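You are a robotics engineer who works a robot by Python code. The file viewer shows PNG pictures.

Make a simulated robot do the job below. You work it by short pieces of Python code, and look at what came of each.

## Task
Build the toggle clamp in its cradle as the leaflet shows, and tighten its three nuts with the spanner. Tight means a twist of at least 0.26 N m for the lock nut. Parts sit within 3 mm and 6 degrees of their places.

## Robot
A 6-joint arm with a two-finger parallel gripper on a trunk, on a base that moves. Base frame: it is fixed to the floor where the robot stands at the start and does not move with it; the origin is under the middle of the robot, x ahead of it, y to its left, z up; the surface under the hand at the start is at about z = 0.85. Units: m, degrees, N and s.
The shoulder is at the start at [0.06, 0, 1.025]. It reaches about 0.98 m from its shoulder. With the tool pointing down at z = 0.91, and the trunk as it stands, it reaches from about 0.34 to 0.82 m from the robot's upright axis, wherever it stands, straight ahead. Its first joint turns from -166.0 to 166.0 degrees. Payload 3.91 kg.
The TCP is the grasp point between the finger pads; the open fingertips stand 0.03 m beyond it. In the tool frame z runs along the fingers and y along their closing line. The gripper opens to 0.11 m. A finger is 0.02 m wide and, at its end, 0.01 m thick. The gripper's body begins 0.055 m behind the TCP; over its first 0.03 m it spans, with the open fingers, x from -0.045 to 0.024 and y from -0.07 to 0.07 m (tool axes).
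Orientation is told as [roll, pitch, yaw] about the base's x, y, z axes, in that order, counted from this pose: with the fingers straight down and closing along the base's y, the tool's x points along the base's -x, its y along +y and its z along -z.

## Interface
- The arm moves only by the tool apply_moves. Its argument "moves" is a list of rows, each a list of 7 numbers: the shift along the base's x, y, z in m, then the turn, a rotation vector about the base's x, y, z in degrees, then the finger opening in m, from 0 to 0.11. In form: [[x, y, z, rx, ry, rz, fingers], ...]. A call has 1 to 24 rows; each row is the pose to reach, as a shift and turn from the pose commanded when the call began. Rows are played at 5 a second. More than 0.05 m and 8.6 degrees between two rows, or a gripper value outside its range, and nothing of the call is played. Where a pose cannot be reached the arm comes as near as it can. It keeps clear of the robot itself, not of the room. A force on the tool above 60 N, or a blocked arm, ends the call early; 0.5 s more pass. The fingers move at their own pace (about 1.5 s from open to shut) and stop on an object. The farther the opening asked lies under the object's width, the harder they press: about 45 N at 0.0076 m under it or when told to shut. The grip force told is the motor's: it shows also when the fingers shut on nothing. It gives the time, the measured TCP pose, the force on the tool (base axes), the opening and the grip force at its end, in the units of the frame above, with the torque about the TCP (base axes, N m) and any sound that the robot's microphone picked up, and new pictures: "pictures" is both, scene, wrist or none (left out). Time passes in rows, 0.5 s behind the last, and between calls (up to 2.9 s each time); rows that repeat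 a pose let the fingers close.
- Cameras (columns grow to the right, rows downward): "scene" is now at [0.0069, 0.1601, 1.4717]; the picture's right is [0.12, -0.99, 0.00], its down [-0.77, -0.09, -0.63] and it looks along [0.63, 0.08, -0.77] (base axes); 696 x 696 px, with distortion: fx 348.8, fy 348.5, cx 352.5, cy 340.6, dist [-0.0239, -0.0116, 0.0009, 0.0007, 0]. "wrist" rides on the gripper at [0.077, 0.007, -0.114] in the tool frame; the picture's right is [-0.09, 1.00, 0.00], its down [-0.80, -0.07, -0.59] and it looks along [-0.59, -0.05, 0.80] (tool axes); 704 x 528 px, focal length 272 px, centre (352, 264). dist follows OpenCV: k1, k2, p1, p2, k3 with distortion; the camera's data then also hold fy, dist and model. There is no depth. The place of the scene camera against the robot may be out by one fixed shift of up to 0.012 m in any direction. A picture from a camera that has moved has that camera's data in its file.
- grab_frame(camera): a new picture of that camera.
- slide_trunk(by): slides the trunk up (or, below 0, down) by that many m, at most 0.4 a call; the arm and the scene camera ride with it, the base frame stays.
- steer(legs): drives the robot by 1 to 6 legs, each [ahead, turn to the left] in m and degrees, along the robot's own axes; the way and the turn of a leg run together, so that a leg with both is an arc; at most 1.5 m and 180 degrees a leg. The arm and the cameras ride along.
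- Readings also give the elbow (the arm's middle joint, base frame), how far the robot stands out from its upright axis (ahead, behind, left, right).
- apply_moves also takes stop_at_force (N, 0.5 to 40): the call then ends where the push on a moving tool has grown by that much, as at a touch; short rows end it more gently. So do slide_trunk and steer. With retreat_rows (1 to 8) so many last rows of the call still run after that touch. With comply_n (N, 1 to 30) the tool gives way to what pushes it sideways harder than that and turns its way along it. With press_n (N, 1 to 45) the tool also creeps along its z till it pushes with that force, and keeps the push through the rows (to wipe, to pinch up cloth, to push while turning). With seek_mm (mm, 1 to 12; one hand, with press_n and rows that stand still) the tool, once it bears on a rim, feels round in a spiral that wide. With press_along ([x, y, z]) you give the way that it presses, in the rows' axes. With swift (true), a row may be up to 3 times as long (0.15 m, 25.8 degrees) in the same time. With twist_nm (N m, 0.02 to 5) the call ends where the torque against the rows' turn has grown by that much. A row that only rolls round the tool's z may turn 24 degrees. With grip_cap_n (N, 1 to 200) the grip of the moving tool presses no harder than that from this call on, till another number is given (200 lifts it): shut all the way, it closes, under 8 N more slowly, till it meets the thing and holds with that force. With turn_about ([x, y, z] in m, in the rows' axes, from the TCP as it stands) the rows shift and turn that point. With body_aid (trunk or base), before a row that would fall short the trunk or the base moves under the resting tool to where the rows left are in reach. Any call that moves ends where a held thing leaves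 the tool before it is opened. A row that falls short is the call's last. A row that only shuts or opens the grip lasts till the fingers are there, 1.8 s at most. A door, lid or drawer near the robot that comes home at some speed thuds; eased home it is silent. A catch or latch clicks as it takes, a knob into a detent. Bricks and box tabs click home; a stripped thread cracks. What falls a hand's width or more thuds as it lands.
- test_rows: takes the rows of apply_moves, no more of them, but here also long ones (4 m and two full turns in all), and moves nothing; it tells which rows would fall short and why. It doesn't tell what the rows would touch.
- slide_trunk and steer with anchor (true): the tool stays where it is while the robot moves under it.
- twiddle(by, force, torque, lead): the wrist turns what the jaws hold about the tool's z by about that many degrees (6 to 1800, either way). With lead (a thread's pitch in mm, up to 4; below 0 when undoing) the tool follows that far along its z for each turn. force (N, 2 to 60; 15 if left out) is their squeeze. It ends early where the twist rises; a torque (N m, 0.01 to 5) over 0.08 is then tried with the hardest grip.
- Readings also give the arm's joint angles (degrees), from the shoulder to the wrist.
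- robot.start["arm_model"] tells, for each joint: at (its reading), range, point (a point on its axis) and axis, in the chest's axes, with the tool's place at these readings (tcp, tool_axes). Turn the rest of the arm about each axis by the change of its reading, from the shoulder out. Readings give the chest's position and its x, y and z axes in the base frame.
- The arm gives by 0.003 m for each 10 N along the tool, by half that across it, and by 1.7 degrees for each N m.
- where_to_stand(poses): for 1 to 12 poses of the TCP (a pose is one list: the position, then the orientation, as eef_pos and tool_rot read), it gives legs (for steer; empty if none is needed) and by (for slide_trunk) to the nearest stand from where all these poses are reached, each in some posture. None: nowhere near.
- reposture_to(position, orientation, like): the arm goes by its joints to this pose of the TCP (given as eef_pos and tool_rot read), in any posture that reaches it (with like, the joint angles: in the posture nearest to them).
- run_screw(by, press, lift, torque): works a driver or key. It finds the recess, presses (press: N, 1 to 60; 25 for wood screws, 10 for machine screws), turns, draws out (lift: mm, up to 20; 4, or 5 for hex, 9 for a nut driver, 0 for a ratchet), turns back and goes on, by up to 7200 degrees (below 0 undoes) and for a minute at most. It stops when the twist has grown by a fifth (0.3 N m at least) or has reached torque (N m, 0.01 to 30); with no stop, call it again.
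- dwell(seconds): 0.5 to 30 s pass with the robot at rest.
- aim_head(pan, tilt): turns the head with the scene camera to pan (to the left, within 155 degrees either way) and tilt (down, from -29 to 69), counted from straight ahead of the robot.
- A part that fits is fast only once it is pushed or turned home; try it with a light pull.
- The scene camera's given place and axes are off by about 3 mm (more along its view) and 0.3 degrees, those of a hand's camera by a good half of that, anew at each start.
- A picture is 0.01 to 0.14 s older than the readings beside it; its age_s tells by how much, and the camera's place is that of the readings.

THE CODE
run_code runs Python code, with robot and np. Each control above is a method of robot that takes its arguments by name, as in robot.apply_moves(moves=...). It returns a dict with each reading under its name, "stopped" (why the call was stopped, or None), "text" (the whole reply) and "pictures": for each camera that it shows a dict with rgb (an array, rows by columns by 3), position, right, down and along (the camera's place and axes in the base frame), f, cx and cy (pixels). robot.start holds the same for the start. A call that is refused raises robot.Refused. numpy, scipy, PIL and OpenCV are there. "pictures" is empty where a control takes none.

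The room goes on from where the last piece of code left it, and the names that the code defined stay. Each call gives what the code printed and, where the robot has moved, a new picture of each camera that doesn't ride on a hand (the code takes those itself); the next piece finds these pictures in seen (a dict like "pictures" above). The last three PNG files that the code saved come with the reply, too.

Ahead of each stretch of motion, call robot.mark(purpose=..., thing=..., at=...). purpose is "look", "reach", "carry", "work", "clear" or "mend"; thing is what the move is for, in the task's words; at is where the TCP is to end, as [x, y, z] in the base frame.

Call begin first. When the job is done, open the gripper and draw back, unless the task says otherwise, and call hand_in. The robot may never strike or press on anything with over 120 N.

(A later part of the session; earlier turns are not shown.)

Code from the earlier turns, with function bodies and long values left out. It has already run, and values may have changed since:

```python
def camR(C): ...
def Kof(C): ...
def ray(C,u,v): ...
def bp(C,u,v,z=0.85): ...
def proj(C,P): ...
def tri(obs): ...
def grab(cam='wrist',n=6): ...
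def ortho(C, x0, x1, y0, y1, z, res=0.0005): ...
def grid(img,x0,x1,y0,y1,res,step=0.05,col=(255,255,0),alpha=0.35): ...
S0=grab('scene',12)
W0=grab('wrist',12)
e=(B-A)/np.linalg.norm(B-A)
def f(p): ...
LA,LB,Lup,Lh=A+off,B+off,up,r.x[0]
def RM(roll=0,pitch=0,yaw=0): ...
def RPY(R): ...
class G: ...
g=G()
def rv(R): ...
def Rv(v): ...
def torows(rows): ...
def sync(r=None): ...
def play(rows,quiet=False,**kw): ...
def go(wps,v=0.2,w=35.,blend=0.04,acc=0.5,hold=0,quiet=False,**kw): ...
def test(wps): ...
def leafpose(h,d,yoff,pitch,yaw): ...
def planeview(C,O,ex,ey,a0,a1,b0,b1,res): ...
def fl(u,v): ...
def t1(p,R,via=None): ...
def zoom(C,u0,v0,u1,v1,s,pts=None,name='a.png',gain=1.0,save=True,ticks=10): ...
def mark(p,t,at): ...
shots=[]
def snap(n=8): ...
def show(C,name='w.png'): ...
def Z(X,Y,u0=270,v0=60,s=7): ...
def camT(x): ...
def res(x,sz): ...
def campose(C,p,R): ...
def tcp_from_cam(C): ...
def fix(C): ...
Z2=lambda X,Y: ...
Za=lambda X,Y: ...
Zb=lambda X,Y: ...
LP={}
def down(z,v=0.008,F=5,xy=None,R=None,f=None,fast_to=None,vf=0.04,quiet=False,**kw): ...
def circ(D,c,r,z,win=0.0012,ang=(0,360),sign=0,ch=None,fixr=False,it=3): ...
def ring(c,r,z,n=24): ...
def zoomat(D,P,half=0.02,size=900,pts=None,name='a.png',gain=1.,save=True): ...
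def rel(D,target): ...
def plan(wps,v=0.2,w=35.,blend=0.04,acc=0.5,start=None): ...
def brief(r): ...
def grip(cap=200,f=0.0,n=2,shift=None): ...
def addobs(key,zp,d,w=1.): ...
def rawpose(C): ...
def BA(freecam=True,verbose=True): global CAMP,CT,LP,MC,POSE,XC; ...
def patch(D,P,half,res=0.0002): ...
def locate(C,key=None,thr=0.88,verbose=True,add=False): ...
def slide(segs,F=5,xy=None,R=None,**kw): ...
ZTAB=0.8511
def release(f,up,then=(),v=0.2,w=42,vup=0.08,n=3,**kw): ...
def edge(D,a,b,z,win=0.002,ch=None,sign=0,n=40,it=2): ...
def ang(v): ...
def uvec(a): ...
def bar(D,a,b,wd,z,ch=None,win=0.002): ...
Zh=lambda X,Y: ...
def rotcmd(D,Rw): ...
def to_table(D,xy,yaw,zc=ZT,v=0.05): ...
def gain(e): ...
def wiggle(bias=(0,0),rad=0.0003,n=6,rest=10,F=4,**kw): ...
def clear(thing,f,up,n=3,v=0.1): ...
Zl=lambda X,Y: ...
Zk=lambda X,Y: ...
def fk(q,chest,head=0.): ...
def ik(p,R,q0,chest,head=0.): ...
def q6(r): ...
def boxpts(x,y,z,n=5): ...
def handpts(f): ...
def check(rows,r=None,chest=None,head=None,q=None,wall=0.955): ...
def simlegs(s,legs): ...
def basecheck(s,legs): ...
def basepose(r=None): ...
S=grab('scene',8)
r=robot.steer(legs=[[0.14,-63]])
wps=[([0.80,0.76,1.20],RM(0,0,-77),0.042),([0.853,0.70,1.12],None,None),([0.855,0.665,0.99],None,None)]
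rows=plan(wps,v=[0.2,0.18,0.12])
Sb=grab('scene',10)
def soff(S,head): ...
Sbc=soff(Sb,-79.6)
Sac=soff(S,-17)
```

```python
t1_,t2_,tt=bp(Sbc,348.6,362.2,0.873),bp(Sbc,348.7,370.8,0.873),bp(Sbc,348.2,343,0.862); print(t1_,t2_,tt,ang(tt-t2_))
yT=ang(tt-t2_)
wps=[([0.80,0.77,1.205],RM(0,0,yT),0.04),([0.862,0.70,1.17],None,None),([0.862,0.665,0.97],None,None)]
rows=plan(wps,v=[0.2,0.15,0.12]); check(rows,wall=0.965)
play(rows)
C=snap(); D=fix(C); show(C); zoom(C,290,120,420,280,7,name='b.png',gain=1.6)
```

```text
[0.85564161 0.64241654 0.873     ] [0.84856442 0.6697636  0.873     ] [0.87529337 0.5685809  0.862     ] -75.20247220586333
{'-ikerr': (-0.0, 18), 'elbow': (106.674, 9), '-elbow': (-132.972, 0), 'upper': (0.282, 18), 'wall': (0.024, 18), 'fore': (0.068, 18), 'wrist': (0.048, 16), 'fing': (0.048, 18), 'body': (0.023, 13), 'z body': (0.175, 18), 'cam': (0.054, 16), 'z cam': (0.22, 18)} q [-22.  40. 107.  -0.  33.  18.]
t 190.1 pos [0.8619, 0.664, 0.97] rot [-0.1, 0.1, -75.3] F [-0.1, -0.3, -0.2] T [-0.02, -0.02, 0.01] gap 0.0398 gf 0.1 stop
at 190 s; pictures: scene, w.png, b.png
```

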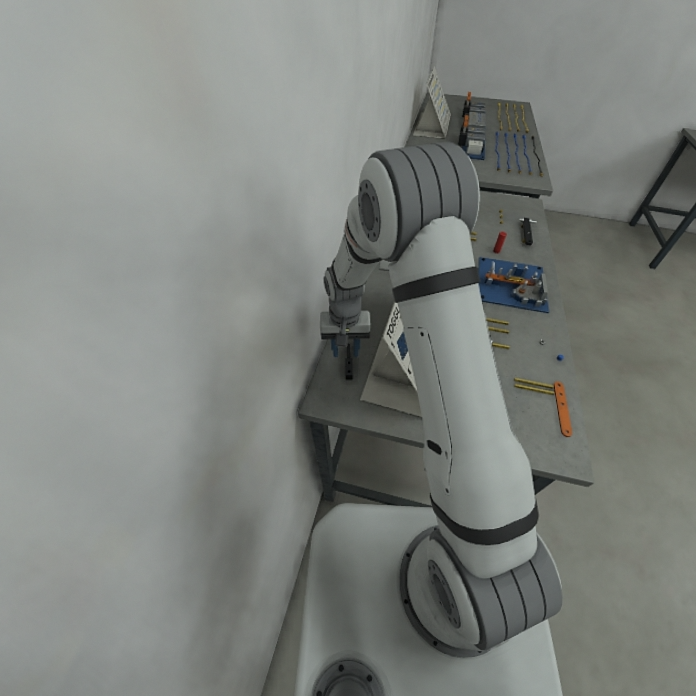

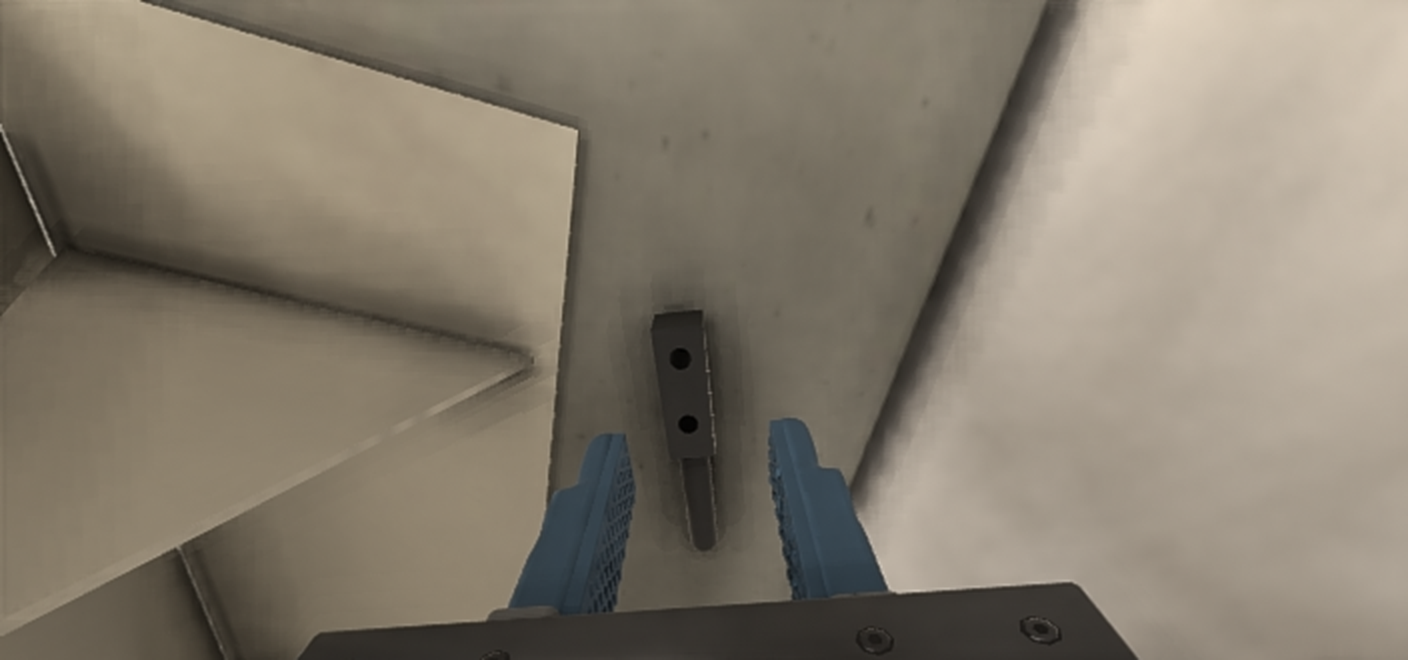

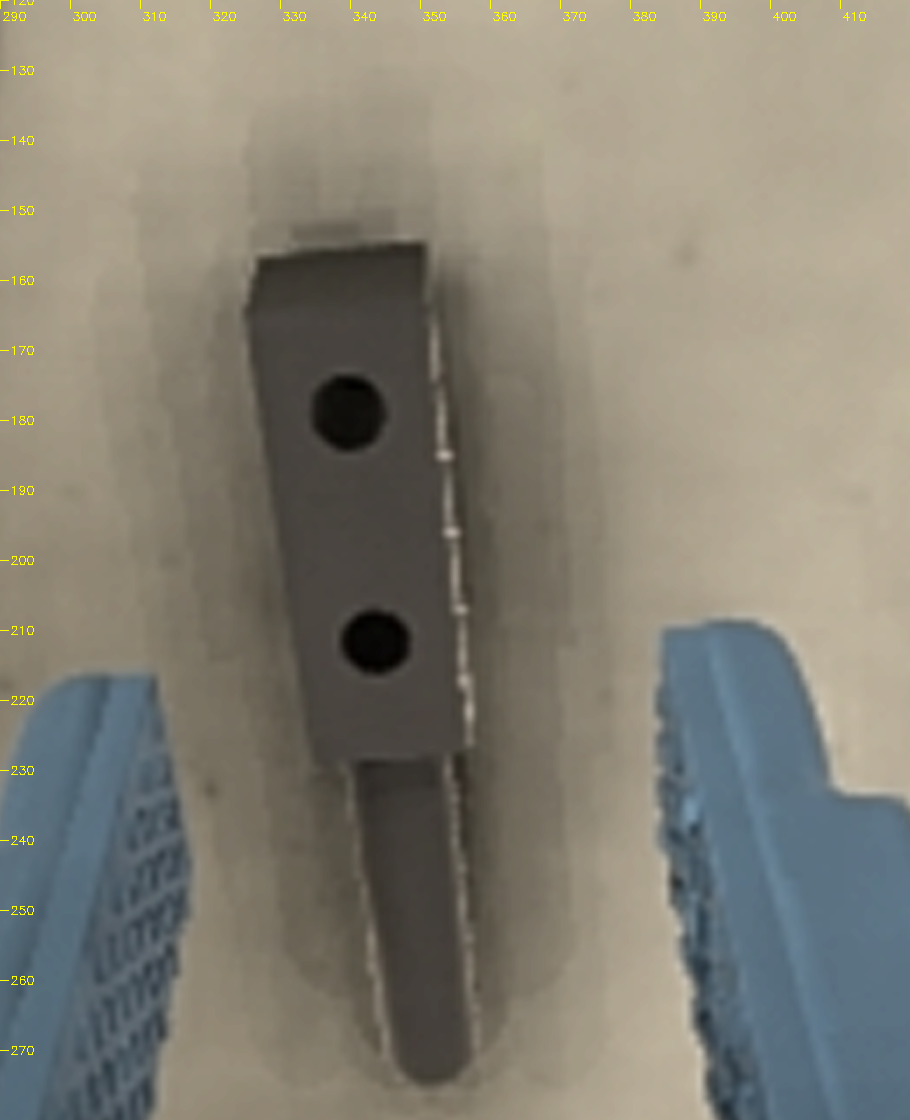

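```python
zt=ZTAB+0.022; Zt=lambda X,Y:Z(X,Y,290,120,7)
ha,ra,_=circ(D,bp(D,*Zt(348,412),zt),0.0043,zt); hb,rb,_=circ(D,bp(D,*Zt(376,642),zt),0.0043,zt); yT=ang(hb-ha)
tip=bp(D,*Zt(431,1085),ZTAB+0.011); print(ha,ra,hb,rb,np.linalg.norm(hb-ha),yT,'tip',np.linalg.norm(tip[:2]-hb),ang(tip[:2]-ha),'blk end',np.linalg.norm(bp(D,*Zt(395,755),zt)[:2]-hb),np.linalg.norm(bp(D,*Zt(341,250),ZTAB)[:2]-ha))
print('rod w',np.linalg.norm(bp(D,*Zt(360,880),ZTAB+0.011)-bp(D,*Zt(462,873),ZTAB+0.011)),'blk w',np.linalg.norm(bp(D,*Zt(270,480),zt)-bp(D,*Zt(446,470),zt)))
f0=LA+0.085*e
for u,v in [(533,358),(380,437),(180,545),(0,628)]:
    rr=ray(D,u/2,v/2); t=(f0-D['position'])@e/(rr@e); print('gusset',(D['position']+t*rr).round(3))
print('foot',bp(D,578/2,129/2,0.854),'edge',bp(D,1046/2,3/2,0.851),bp(D,855/2,485/2,0.851))
gp=(ha+hb)/2; tg=rel(D,[*gp,0.8865]); print(gp)
check([(tg,RM(0,0,yT),0.036)],wall=0.965)
```

```text
[0.85239025 0.66823901] 0.004203134386757149 [0.85959312 0.64110887] 0.004131837866002433 0.028070011893228428 -75.13137293628482 tip 0.07768979864222217 -75.39270446907395 blk end 0.01555505867162692 0.011743663197385821
rod w 0.014117450763421061 blk w 0.020134444463683315
gusset [0.789 0.648 0.846]
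gusset [0.764 0.65  0.933]
gusset [0.749 0.651 0.991]
gusset [0.739 0.652 1.017]
foot [0.80757458 0.73383489 0.854     ] edge [0.94935323 0.78984801 0.851     ] [0.94897637 0.61117366 0.851     ]
[0.85599168 0.65467394]
{'-ikerr': (-0.0, 0), 'elbow': (104.572, 0), '-elbow': (-104.572, 0), 'upper': (0.233, 0), 'wall': (0.029, 0), 'fore': (0.032, 0), 'wrist': (0.039, 0), 'fing': (0.018, 0), 'body': (0.01, 0), 'z body': (0.091, 0), 'cam': (0.075, 0), 'z cam': (0.136, 0)} q [-21.  50. 105.  -0.  25.  16.]
at 190 s; pictures: none, as the robot has not moved
```

```python
mark('reach','tang',[*gp,0.8865])
go([([tg[0],tg[1],0.925],RM(0,0,yT),0.034),(tg,None,None)],v=[0.09,0.06],acc=0.3,quiet=True)
C=snap(); D=fix(C); ha2,ra,_=circ(D,ha,0.0042,zt,win=0.002); hb2,rb,_=circ(D,hb,0.0042,zt,win=0.002); loc=D['tcp'][1].T@(np.r_[(ha2+hb2)/2,zt]-D['tcp'][0]); print(ha2,hb2,ra,rb,loc,D['tcp'][0])
assert abs(loc[1])<0.003 and abs(loc[0])<0.004 and abs(ra-0.0042)<0.0005
grip(200,shift=g.R@np.array([0,loc[1]*0.6,0]),n=3); Cg=snap(); Dg=fix(Cg); print(Dg['tcp'][0]); zoom(Cg,300,170,400,300,6,name='b.png',gain=1.6)
```

```text
[0.85234809 0.66912263] [0.85962972 0.64202251] 0.004267000854460923 0.004212743843755241 [ 2.47778489e-04 -5.38542481e-05  1.27376361e-02] [0.85612404 0.65532929 0.88583712]
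t 193.7 pos [0.8569, 0.6546, 0.8857] rot [-0.1, 0.1, -75.3] F [-0.5, 0.5, 0.3] T [0.01, 0.03, 0.02] gap 0.0196 gf 44.7 stop 
    mean force: [0.04, 0.21, 0.25]
[0.8563169  0.65503585 0.88579828]
at 194 s; pictures: scene, b.png
```

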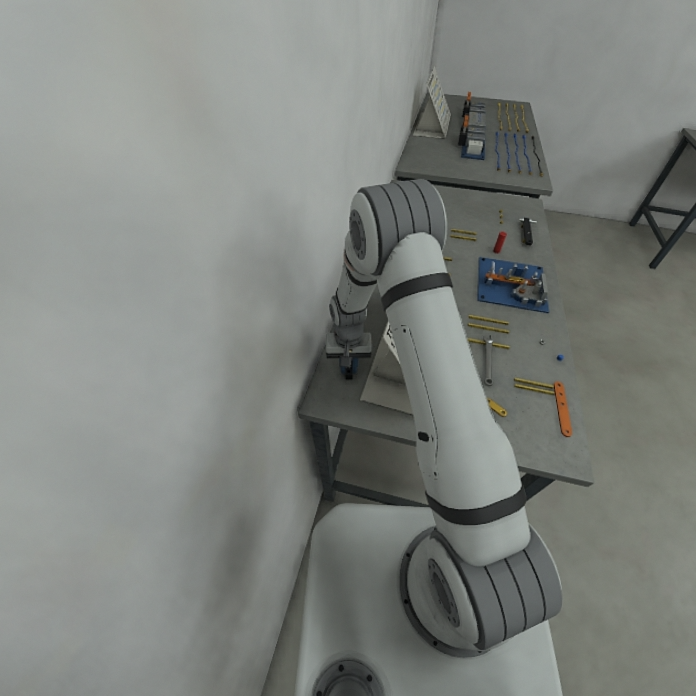

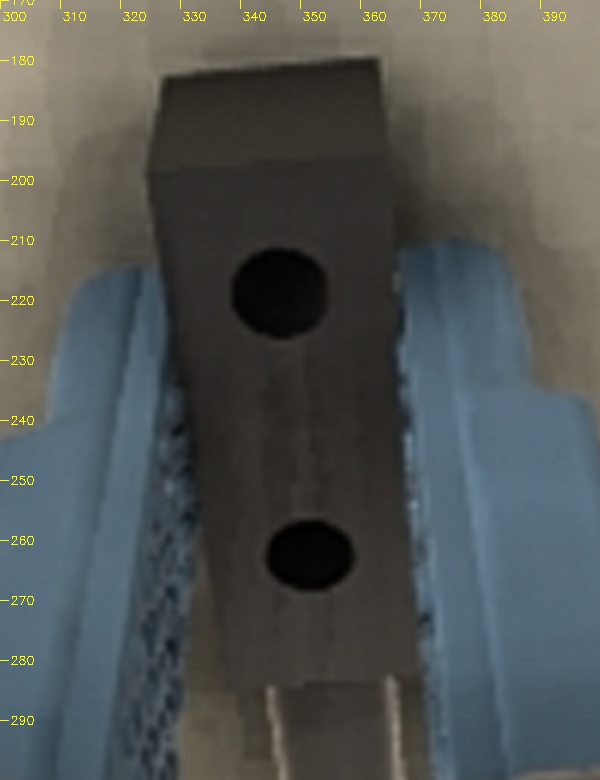

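```python
for nm,u,v,z in [('nut3',460,406,0.857),('link2a',487.5,401.5,0.856),('link2b',503,413,0.856),('oplate a',560.5,387,0.856),('oplate b',566.5,433,0.856)]: print(nm,bp(Sbc,u,v,z).round(3))
ztang=0.8858
wps=[([0.862,0.660,0.95],None,None),([0.862,0.69,1.19],None,None),([0.80,0.78,1.218],None,None),([0.636,0.82,1.218],RM(0,0,-78),None)]
rows=plan(wps,v=[0.1,0.16,0.2,0.2]); check(rows,wall=0.965)
mark('carry','tang',[0.4715,0.186,0.92])
play(rows)
basecheck(basepose(),[[-0.14,63],[-0.90,116.5]])
r=robot.steer(legs=[[-0.14,63],[-0.90,116.5]]); g.last=r; brief(r); sync(r); print(basepose(),r['stands out'])
```

```text
nut3 [0.554 0.698 0.857]
link2a [0.487 0.668 0.856]
link2b [0.449 0.692 0.856]
oplate a [0.298 0.578 0.856]
oplate b [0.301 0.713 0.856]
{'-ikerr': (-0.0, 20), 'elbow': (104.525, 11), '-elbow': (-133.386, 20), 'upper': (0.235, 0), 'wall': (0.024, 10), 'fore': (0.034, 0), 'wrist': (0.04, 0), 'fing': (0.035, 0), 'body': (0.01, 0), 'z body': (0.095, 0), 'cam': (0.053, 4), 'z cam': (0.14, 0)} q [  0. -12. 133.  -0.  59.  -2.]
t 198.4 pos [0.6356, 0.8199, 1.22] rot [0.0, 0.2, -77.8] F [0.2, 0.2, -1.4] T [0.04, 0.05, 0.0] gap 0.0196 gf 45.1 stop 
end [-7.8000e-02  7.6000e-01  9.9911e+01] leg gap 0.051 max x 0.917 max y 1.608
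t 207.4 pos [-0.1506, 1.0925, 1.2189] rot [0.0, 0.1, 102.5] F [0.5, 0.0, -1.0] T [-0.02, -0.03, 0.03] gap 0.0196 gf 45.1 stop 
    cut short: leg 2
(-0.0861, 0.7496, 100.78965834951254) [0.394, 0.26, 0.263, 0.263]
at 207 s; pictures: scene
```

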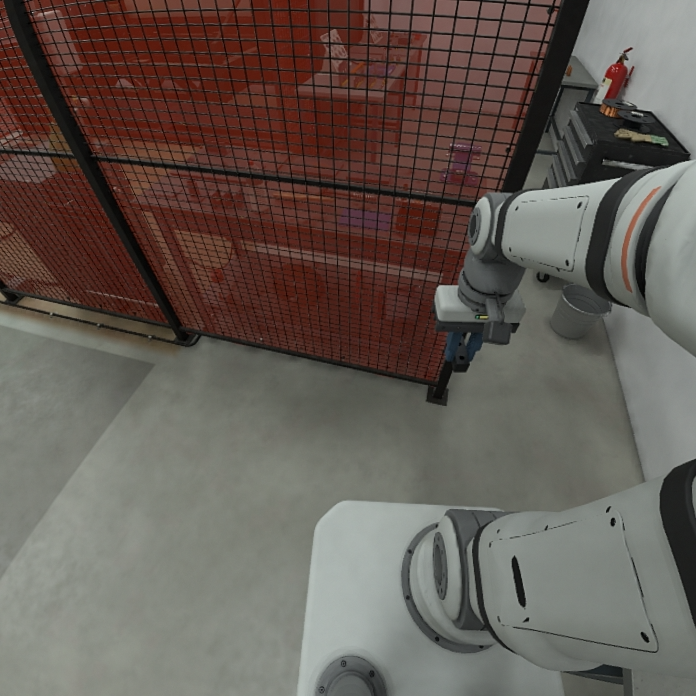

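```python
lg=[[-0.63,0],[0,-100.8]]; basecheck(basepose(),lg)
r=robot.steer(legs=lg); g.last=r; brief(r); print(basepose())
r=robot.slide_trunk(by=-0.19); g.last=r; brief(r); sync(r); print(r['chest position'],basepose())
C=snap(); D=locate(C); show(C)
```

```text
end [ 0.032  0.131 -0.01 ] leg gap 0.085 max x 0.450 max y 1.157
t 216.5 pos [0.3801, 0.1471, 1.2197] rot [0.2, 0.0, 1.2] F [0.9, -0.2, -2.1] T [-0.03, 0.05, 0.01] gap 0.0196 gf 45.0 stop 
(0.0328, 0.1496, -0.5787255656077621)
t 219.3 pos [0.38, 0.1462, 1.031] rot [0.2, 0.0, 1.2] F [-0.6, 0.2, -1.7] T [0.0, 0.07, 0.02] gap 0.0196 gf 44.6 stop 
[0.0299, 0.1494, 0.9919] (0.0299, 0.1494, -0.5844551261776672)
located: 17/17 marks, med 0.26 px, shift [-0.5 -0.4 -0.4] [ 0.01 -0.03 -0.03] tcp [0.3799 0.1465 1.0301] [ 0.19 -0.03  1.11] tcp-cmd [-0.1  0.3 -0.9]
at 219 s; pictures: scene, w.png
```

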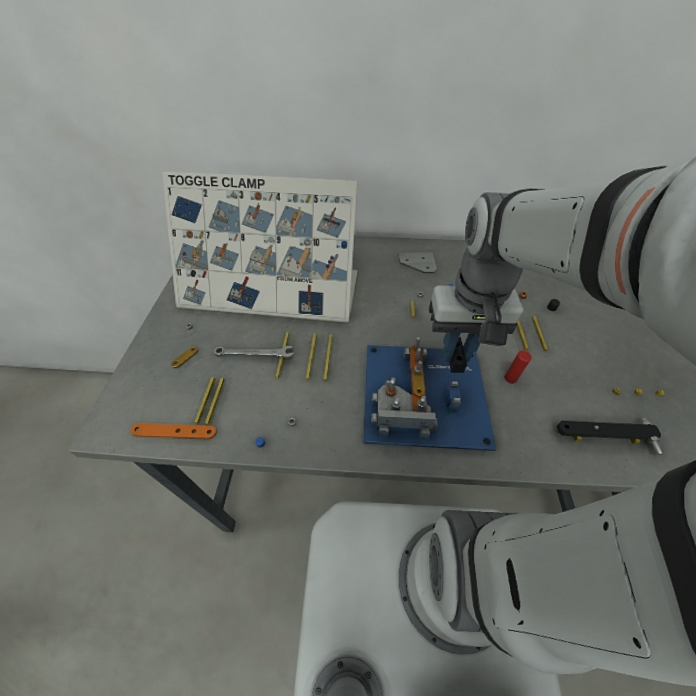

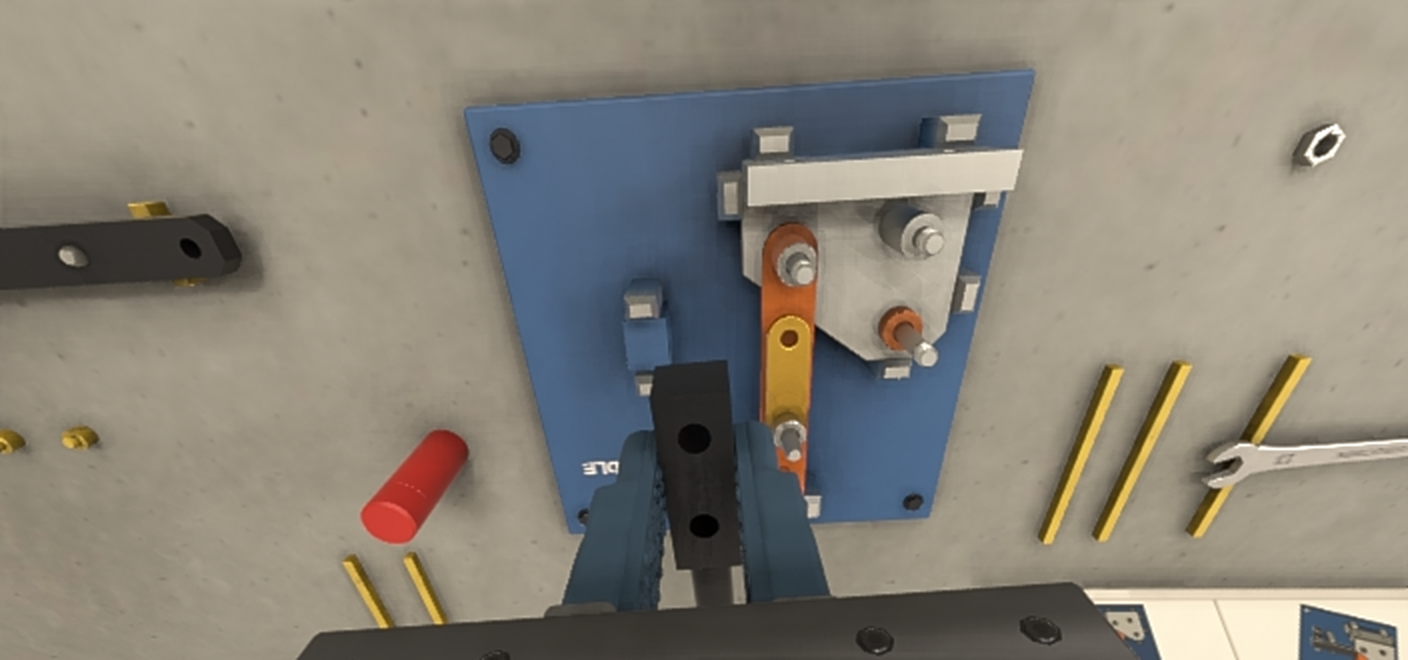

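```python
yH=ang(LP['P3'][:2]-LP['Btip'][:2]); mid=(LP['P2'][:2]+LP['P3'][:2])/2; print(yH,mid)
def holes2(D,pxa,pxb,dz,r=0.0042):
    zt=D['tcp'][0][2]-dz
    a,ra,_=circ(D,bp(D,*pxa,zt),r,zt); b,rb,_=circ(D,bp(D,*pxb,zt),r,zt); return a,b,ra,rb,zt
a,b,ra,rb,zt=holes2(D,(346.7,218.8),(351.8,262.5),ztang-ZTAB-0.022); off=(a+b)/2-D['tcp'][0][:2]; dy=ang(b-a)-RPY(D['tcp'][1])[2]; print(off,dy,np.linalg.norm(b-a))
tg=rel(D,[*(mid-off),0.9615]); Rc=rotcmd(D,RM(0,0,yH-dy))
mark('carry','tang',[*mid,0.92])
go([([tg[0],tg[1],0.985],Rc,None),(tg,None,None)],v=[0.12,0.05],hold=1)
C=snap(); D=locate(C,add=True); a,b,ra,rb,zt=holes2(D,(346.7,218.8),(351.8,262.5),ztang-ZTAB-0.022); err=(a+b)/2-mid; print('err',(err*1000).round(2),'yaw',ang(b-a)-yH)
zoomat(D,[0.455,0.186,0.92],0.045,size=800,gain=1.4,pts=np.r_[ring(LP['P1'],0.0028,0.9206),ring(LP['P2'],0.004,0.885)])
```

```text
-0.9810908631159428 [0.47153036 0.18607971]
[-2.24288659e-04  9.72147244e-05] 0.01842796089991583 0.02803993336323477
t 221.6 pos [0.4714, 0.1855, 0.9603] rot [0.0, 0.1, -1.0] F [-0.3, 0.6, -2.6] T [0.01, 0.05, 0.0] gap 0.0196 gf 45.3 stop 
located: 6/6 marks, med 0.32 px, shift [ 0.6  0.8 -0.1] [0.01 0.05 0.03] tcp [0.4717 0.1858 0.961 ] [ 0.01  0.15 -0.9 ] tcp-cmd [-0.2  0.2 -1.4]
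err [-0.11 -0.2 ] yaw 0.14459609172714705
at 222 s; pictures: scene, a.png
```

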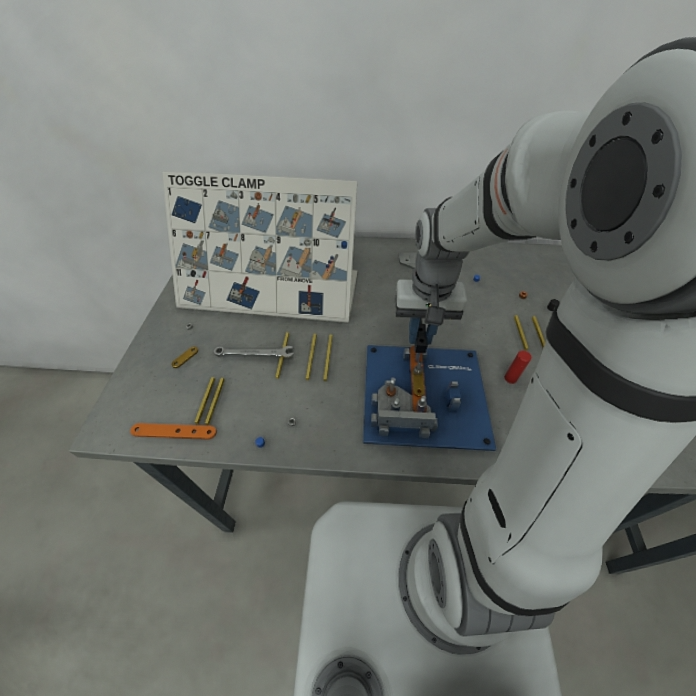

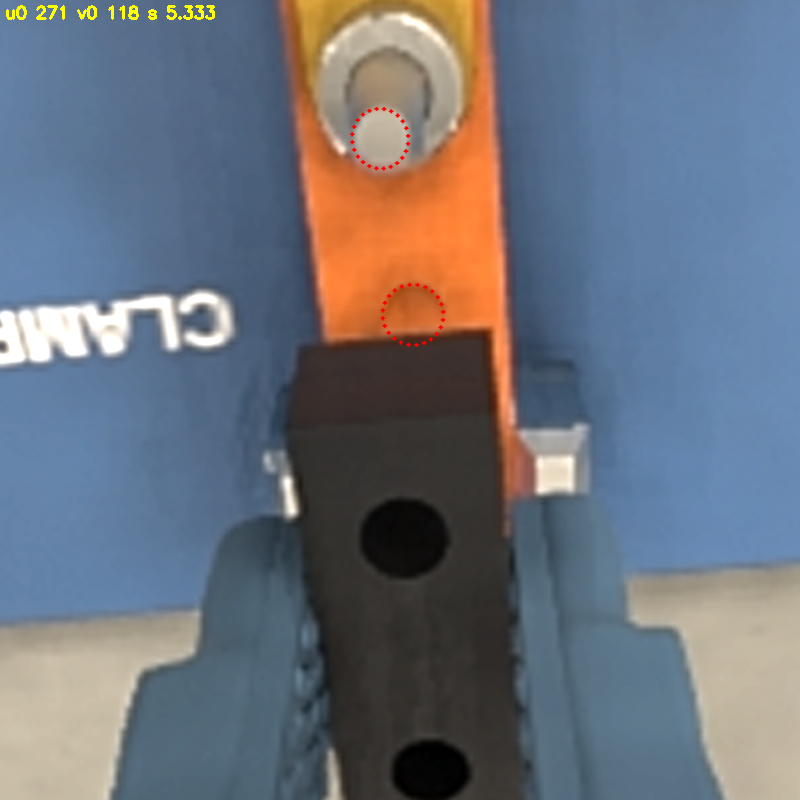

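```python
z0=g.p[2]-0.961
r=slide([(z0+0.956,0.015),(z0+0.947,0.009),(z0+0.924,0.024),(z0+0.915,0.008)],F=7)
C=snap(); D=fix(C); print(D['tcp'][0]); zoom(C,280,150,420,305,5,gain=1.4)
```

```text
t 225.8 pos [0.4723, 0.1842, 0.9196] rot [0.0, 0.1, -1.0] F [-1.1, -0.2, -2.2] T [0.02, 0.02, 0.04] gap 0.0196 gf 45.2 stop stopped in row 18: the force on the tool changed by as much as was ask
[0.47237283 0.1854484  0.91955005]
at 226 s; pictures: scene, a.png
```

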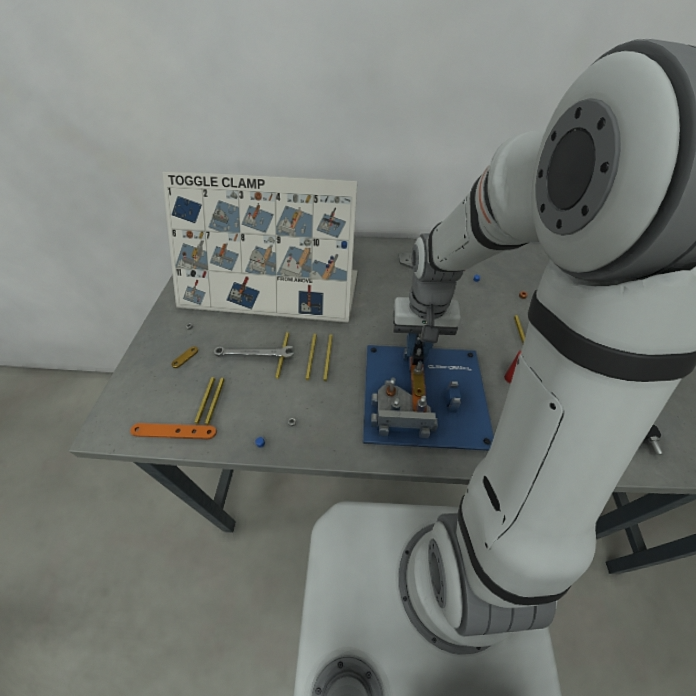

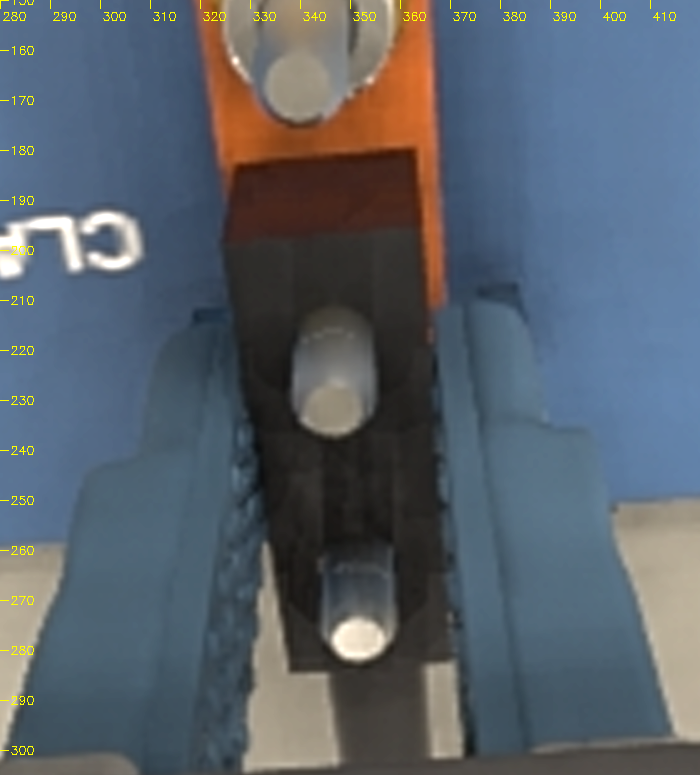

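```python
clear('tang',0.029,0.05)
mark('reach','clamp arm',[0.33,-0.165,0.90])
go([([0.45,0.12,1.0],RM(0,0,-15),0.042),([0.345,-0.14,0.995],RM(0,0,-90),None),([0.33,-0.163,0.95],None,None)],v=[0.15,0.2,0.1],w=40)
C=snap(); D=fix(C); show(C); zoom(C,280,60,430,305,6,name='b.png',gain=1.5)
```

```text
t 232.3 pos [0.33, -0.1603, 0.9489] rot [-0.1, -0.1, -90.0] F [-0.6, -0.9, 0.6] T [-0.02, 0.01, 0.01] gap 0.0423 gf 0.1 stop
at 232 s; pictures: scene, w.png, b.png
```

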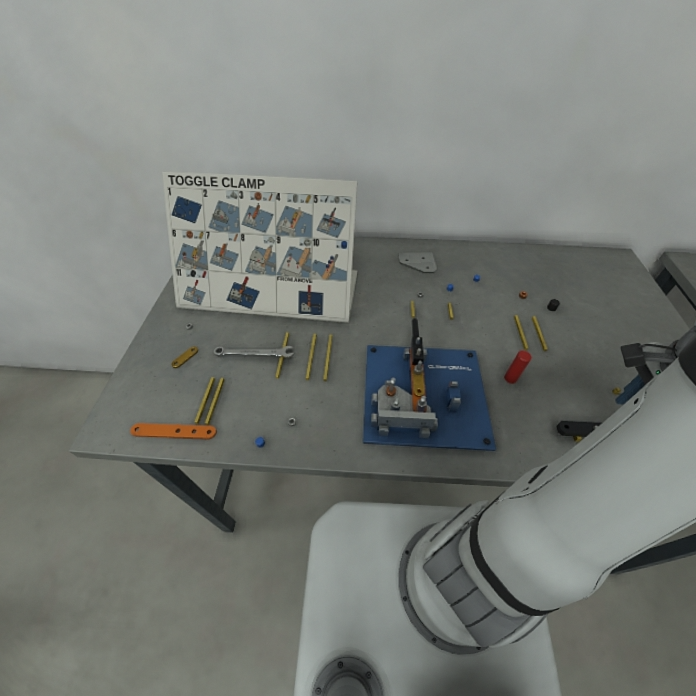

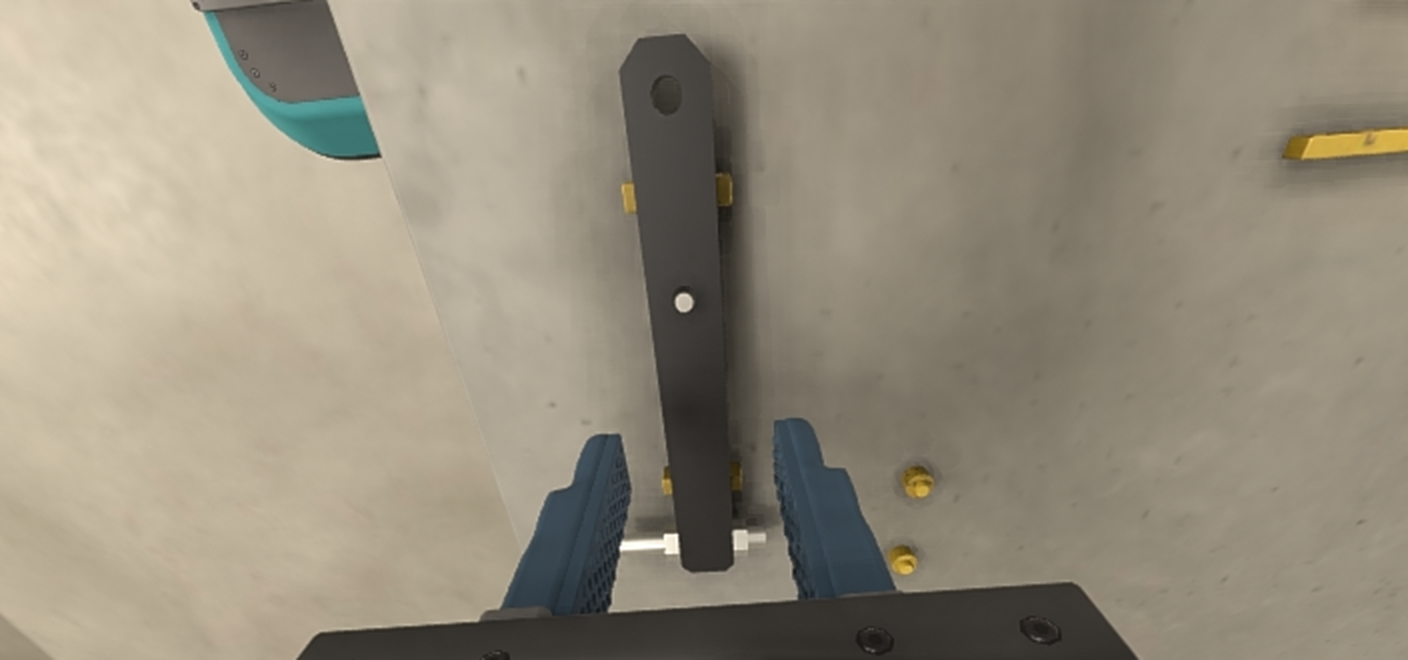

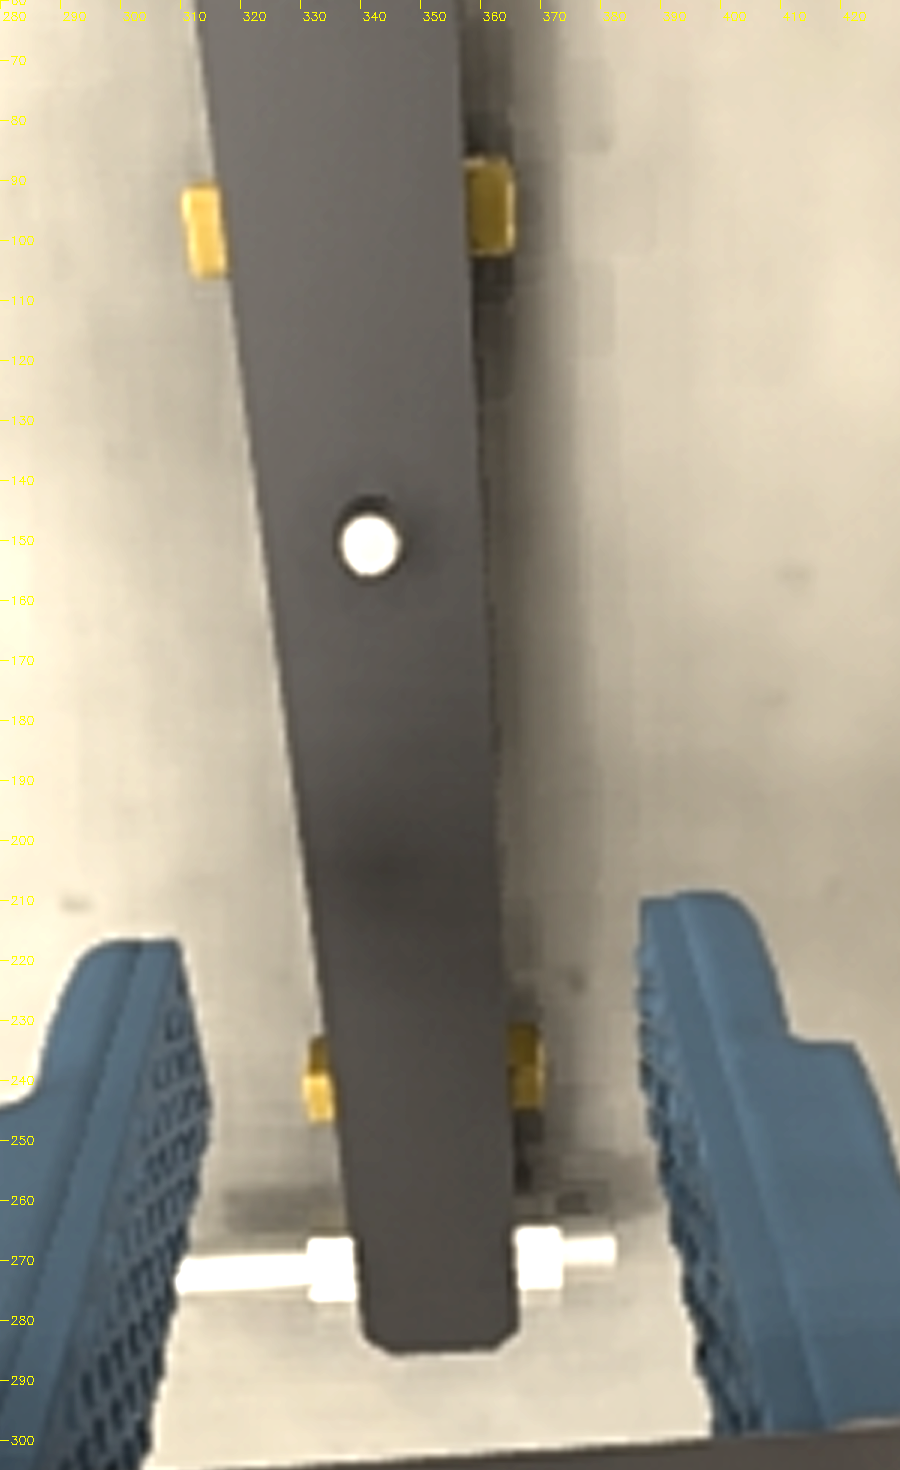

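```python
Da=D; Db=fix([c for c in shots if abs(c['read'][0][2]-1.031)<0.002][-1]); D0=campose(W0,*POSE['w0'])
for nm,o in [('hole',[(Da,332.8,47),(Db,94.3,123.8),(D0,168.3,78.2)]),('pin',[(Da,341.6,150.8),(Db,34.3,127.8),(D0,121.3,81.8)])]: print(nm,tri(o))
for z in (0.876,0.879,0.882):
    h,rh,_=circ(Da,bp(Da,332.8,47,z),0.0042,z); a,b,w1,w2=bar(Da,h+[0,-0.005],h+[-0.002,-0.13],0.024,z,win=0.003); print(z,h,rh,ang(b-a),w1,w2)
zoom(Db,0,90,130,160,10,gain=1.5)
```

```text
hole (array([ 0.32954705, -0.07459975,  0.87691376]), [array([ 1. , -0.2]), array([-0.6, -0.5]), array([ 0.1, -0.1])])
pin (array([ 0.3284481 , -0.1266942 ,  0.87986544]), [array([0.7, 0.1]), array([-1.4, -0.7]), array([0.8, 0.1])])
0.876 [ 0.32897895 -0.0746571 ] 0.004201893885341485 -91.01550554875988 0.023831264782677795 0.024008671173101324
0.879 [ 0.32913472 -0.07476581] 0.004133325121717866 -90.99741451031211 0.02344663144365431 0.023602773782954247
0.882 [ 0.32928018 -0.07487276] 0.004068893540581474 -90.98299605041433 0.0230367289891125 0.023144424861802047
at 232 s; pictures: a.png
```

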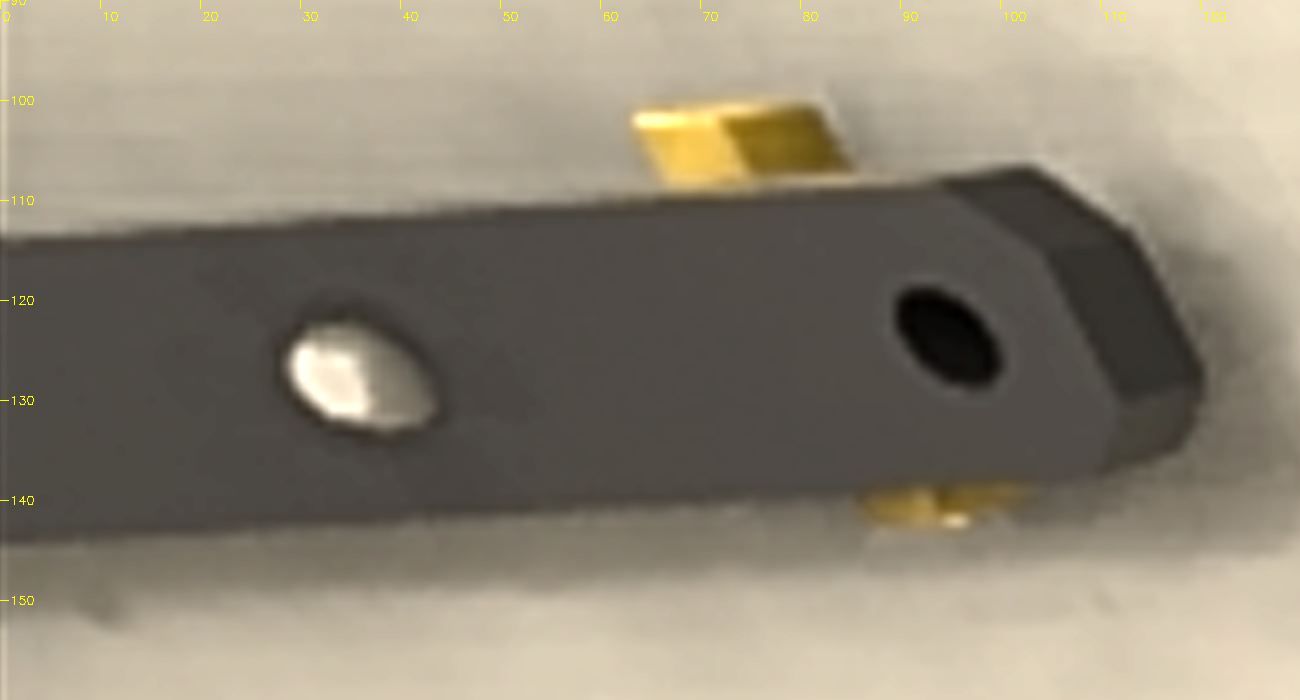

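```python
zt=0.8755; h=np.array([0.32895,-0.07464]); ya=-91.0; gp=h+0.084*uvec(ya); tg=rel(Da,[*gp,0.8942])
mark('reach','clamp arm',[*gp,0.894])
go([([tg[0],tg[1],0.92],RM(0,0,ya),None),(tg,None,None)],v=[0.08,0.06],acc=0.3,quiet=True)
C=snap(); D=fix(C); h2,rh,_=circ(D,h,0.0042,zt,win=0.002); loc=D['tcp'][1].T@(np.r_[h2,zt]-D['tcp'][0]); print(h2,rh,loc,D['tcp'][0])
assert abs(loc[1])<0.003 and abs(loc[0]-0.084)<0.004 and abs(rh-0.0042)<0.0005
grip(200,shift=g.R@np.array([0,loc[1]*0.6,0]),n=3); Cg=snap(); Dg=fix(Cg); dza=(Dg['tcp'][0][2]+D['tcp'][0][2])/2-zt; print(dza)
Axy=np.array([0.3835,0.2400]); Lh=np.array([0.38315,0.1878]); yA=ang(Lh-Axy); print(yA,np.linalg.norm(Lh-Axy))
tgt=Axy+loc[0]*uvec(yA); mark('carry','clamp arm',[*tgt,0.921])
go([(g.p+[0,0,0.095],None,None),([0.375,0.10,0.995],RM(0,0,yA),None),([*tgt,0.99],None,None),([*tgt,0.9645],None,None)],v=[0.13,0.2,0.12,0.05],hold=1)
C=snap(); D=locate(C,add=False); show(C); zoom(C,280,30,430,305,5,name='b.png',gain=1.3)
```

```text
[ 0.32961119 -0.07508774] 0.0042605405839924 [0.08588679 0.0013158  0.01905864] [ 0.32717565 -0.16095725  0.89452627]
t 235.3 pos [0.3273, -0.1595, 0.8938] rot [-0.1, 0.0, -91.1] F [0.0, -0.2, 0.7] T [0.11, -0.01, 0.03] gap 0.0235 gf 45.1 stop 
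    mean force: [-0.45, -0.09, 0.29]
0.018982844561607815
-90.38416134719976 0.05220117335846006
t 239.4 pos [0.3829, 0.1552, 0.9628] rot [0.1, -0.1, -90.6] F [0.0, 0.3, -5.3] T [0.01, -0.02, -0.02] gap 0.0235 gf 44.7 stop 
located: 5/5 marks, med 0.33 px, shift [-0.7  0.8  0.1] [ 0.03  0.03 -0.06] tcp [0.3824 0.1564 0.9634] [ 9.00e-02 -4.00e-02 -9.07e+01] tcp-cmd [-0.5  2.3 -1.1]
at 239 s; pictures: scene, w.png, b.png
```

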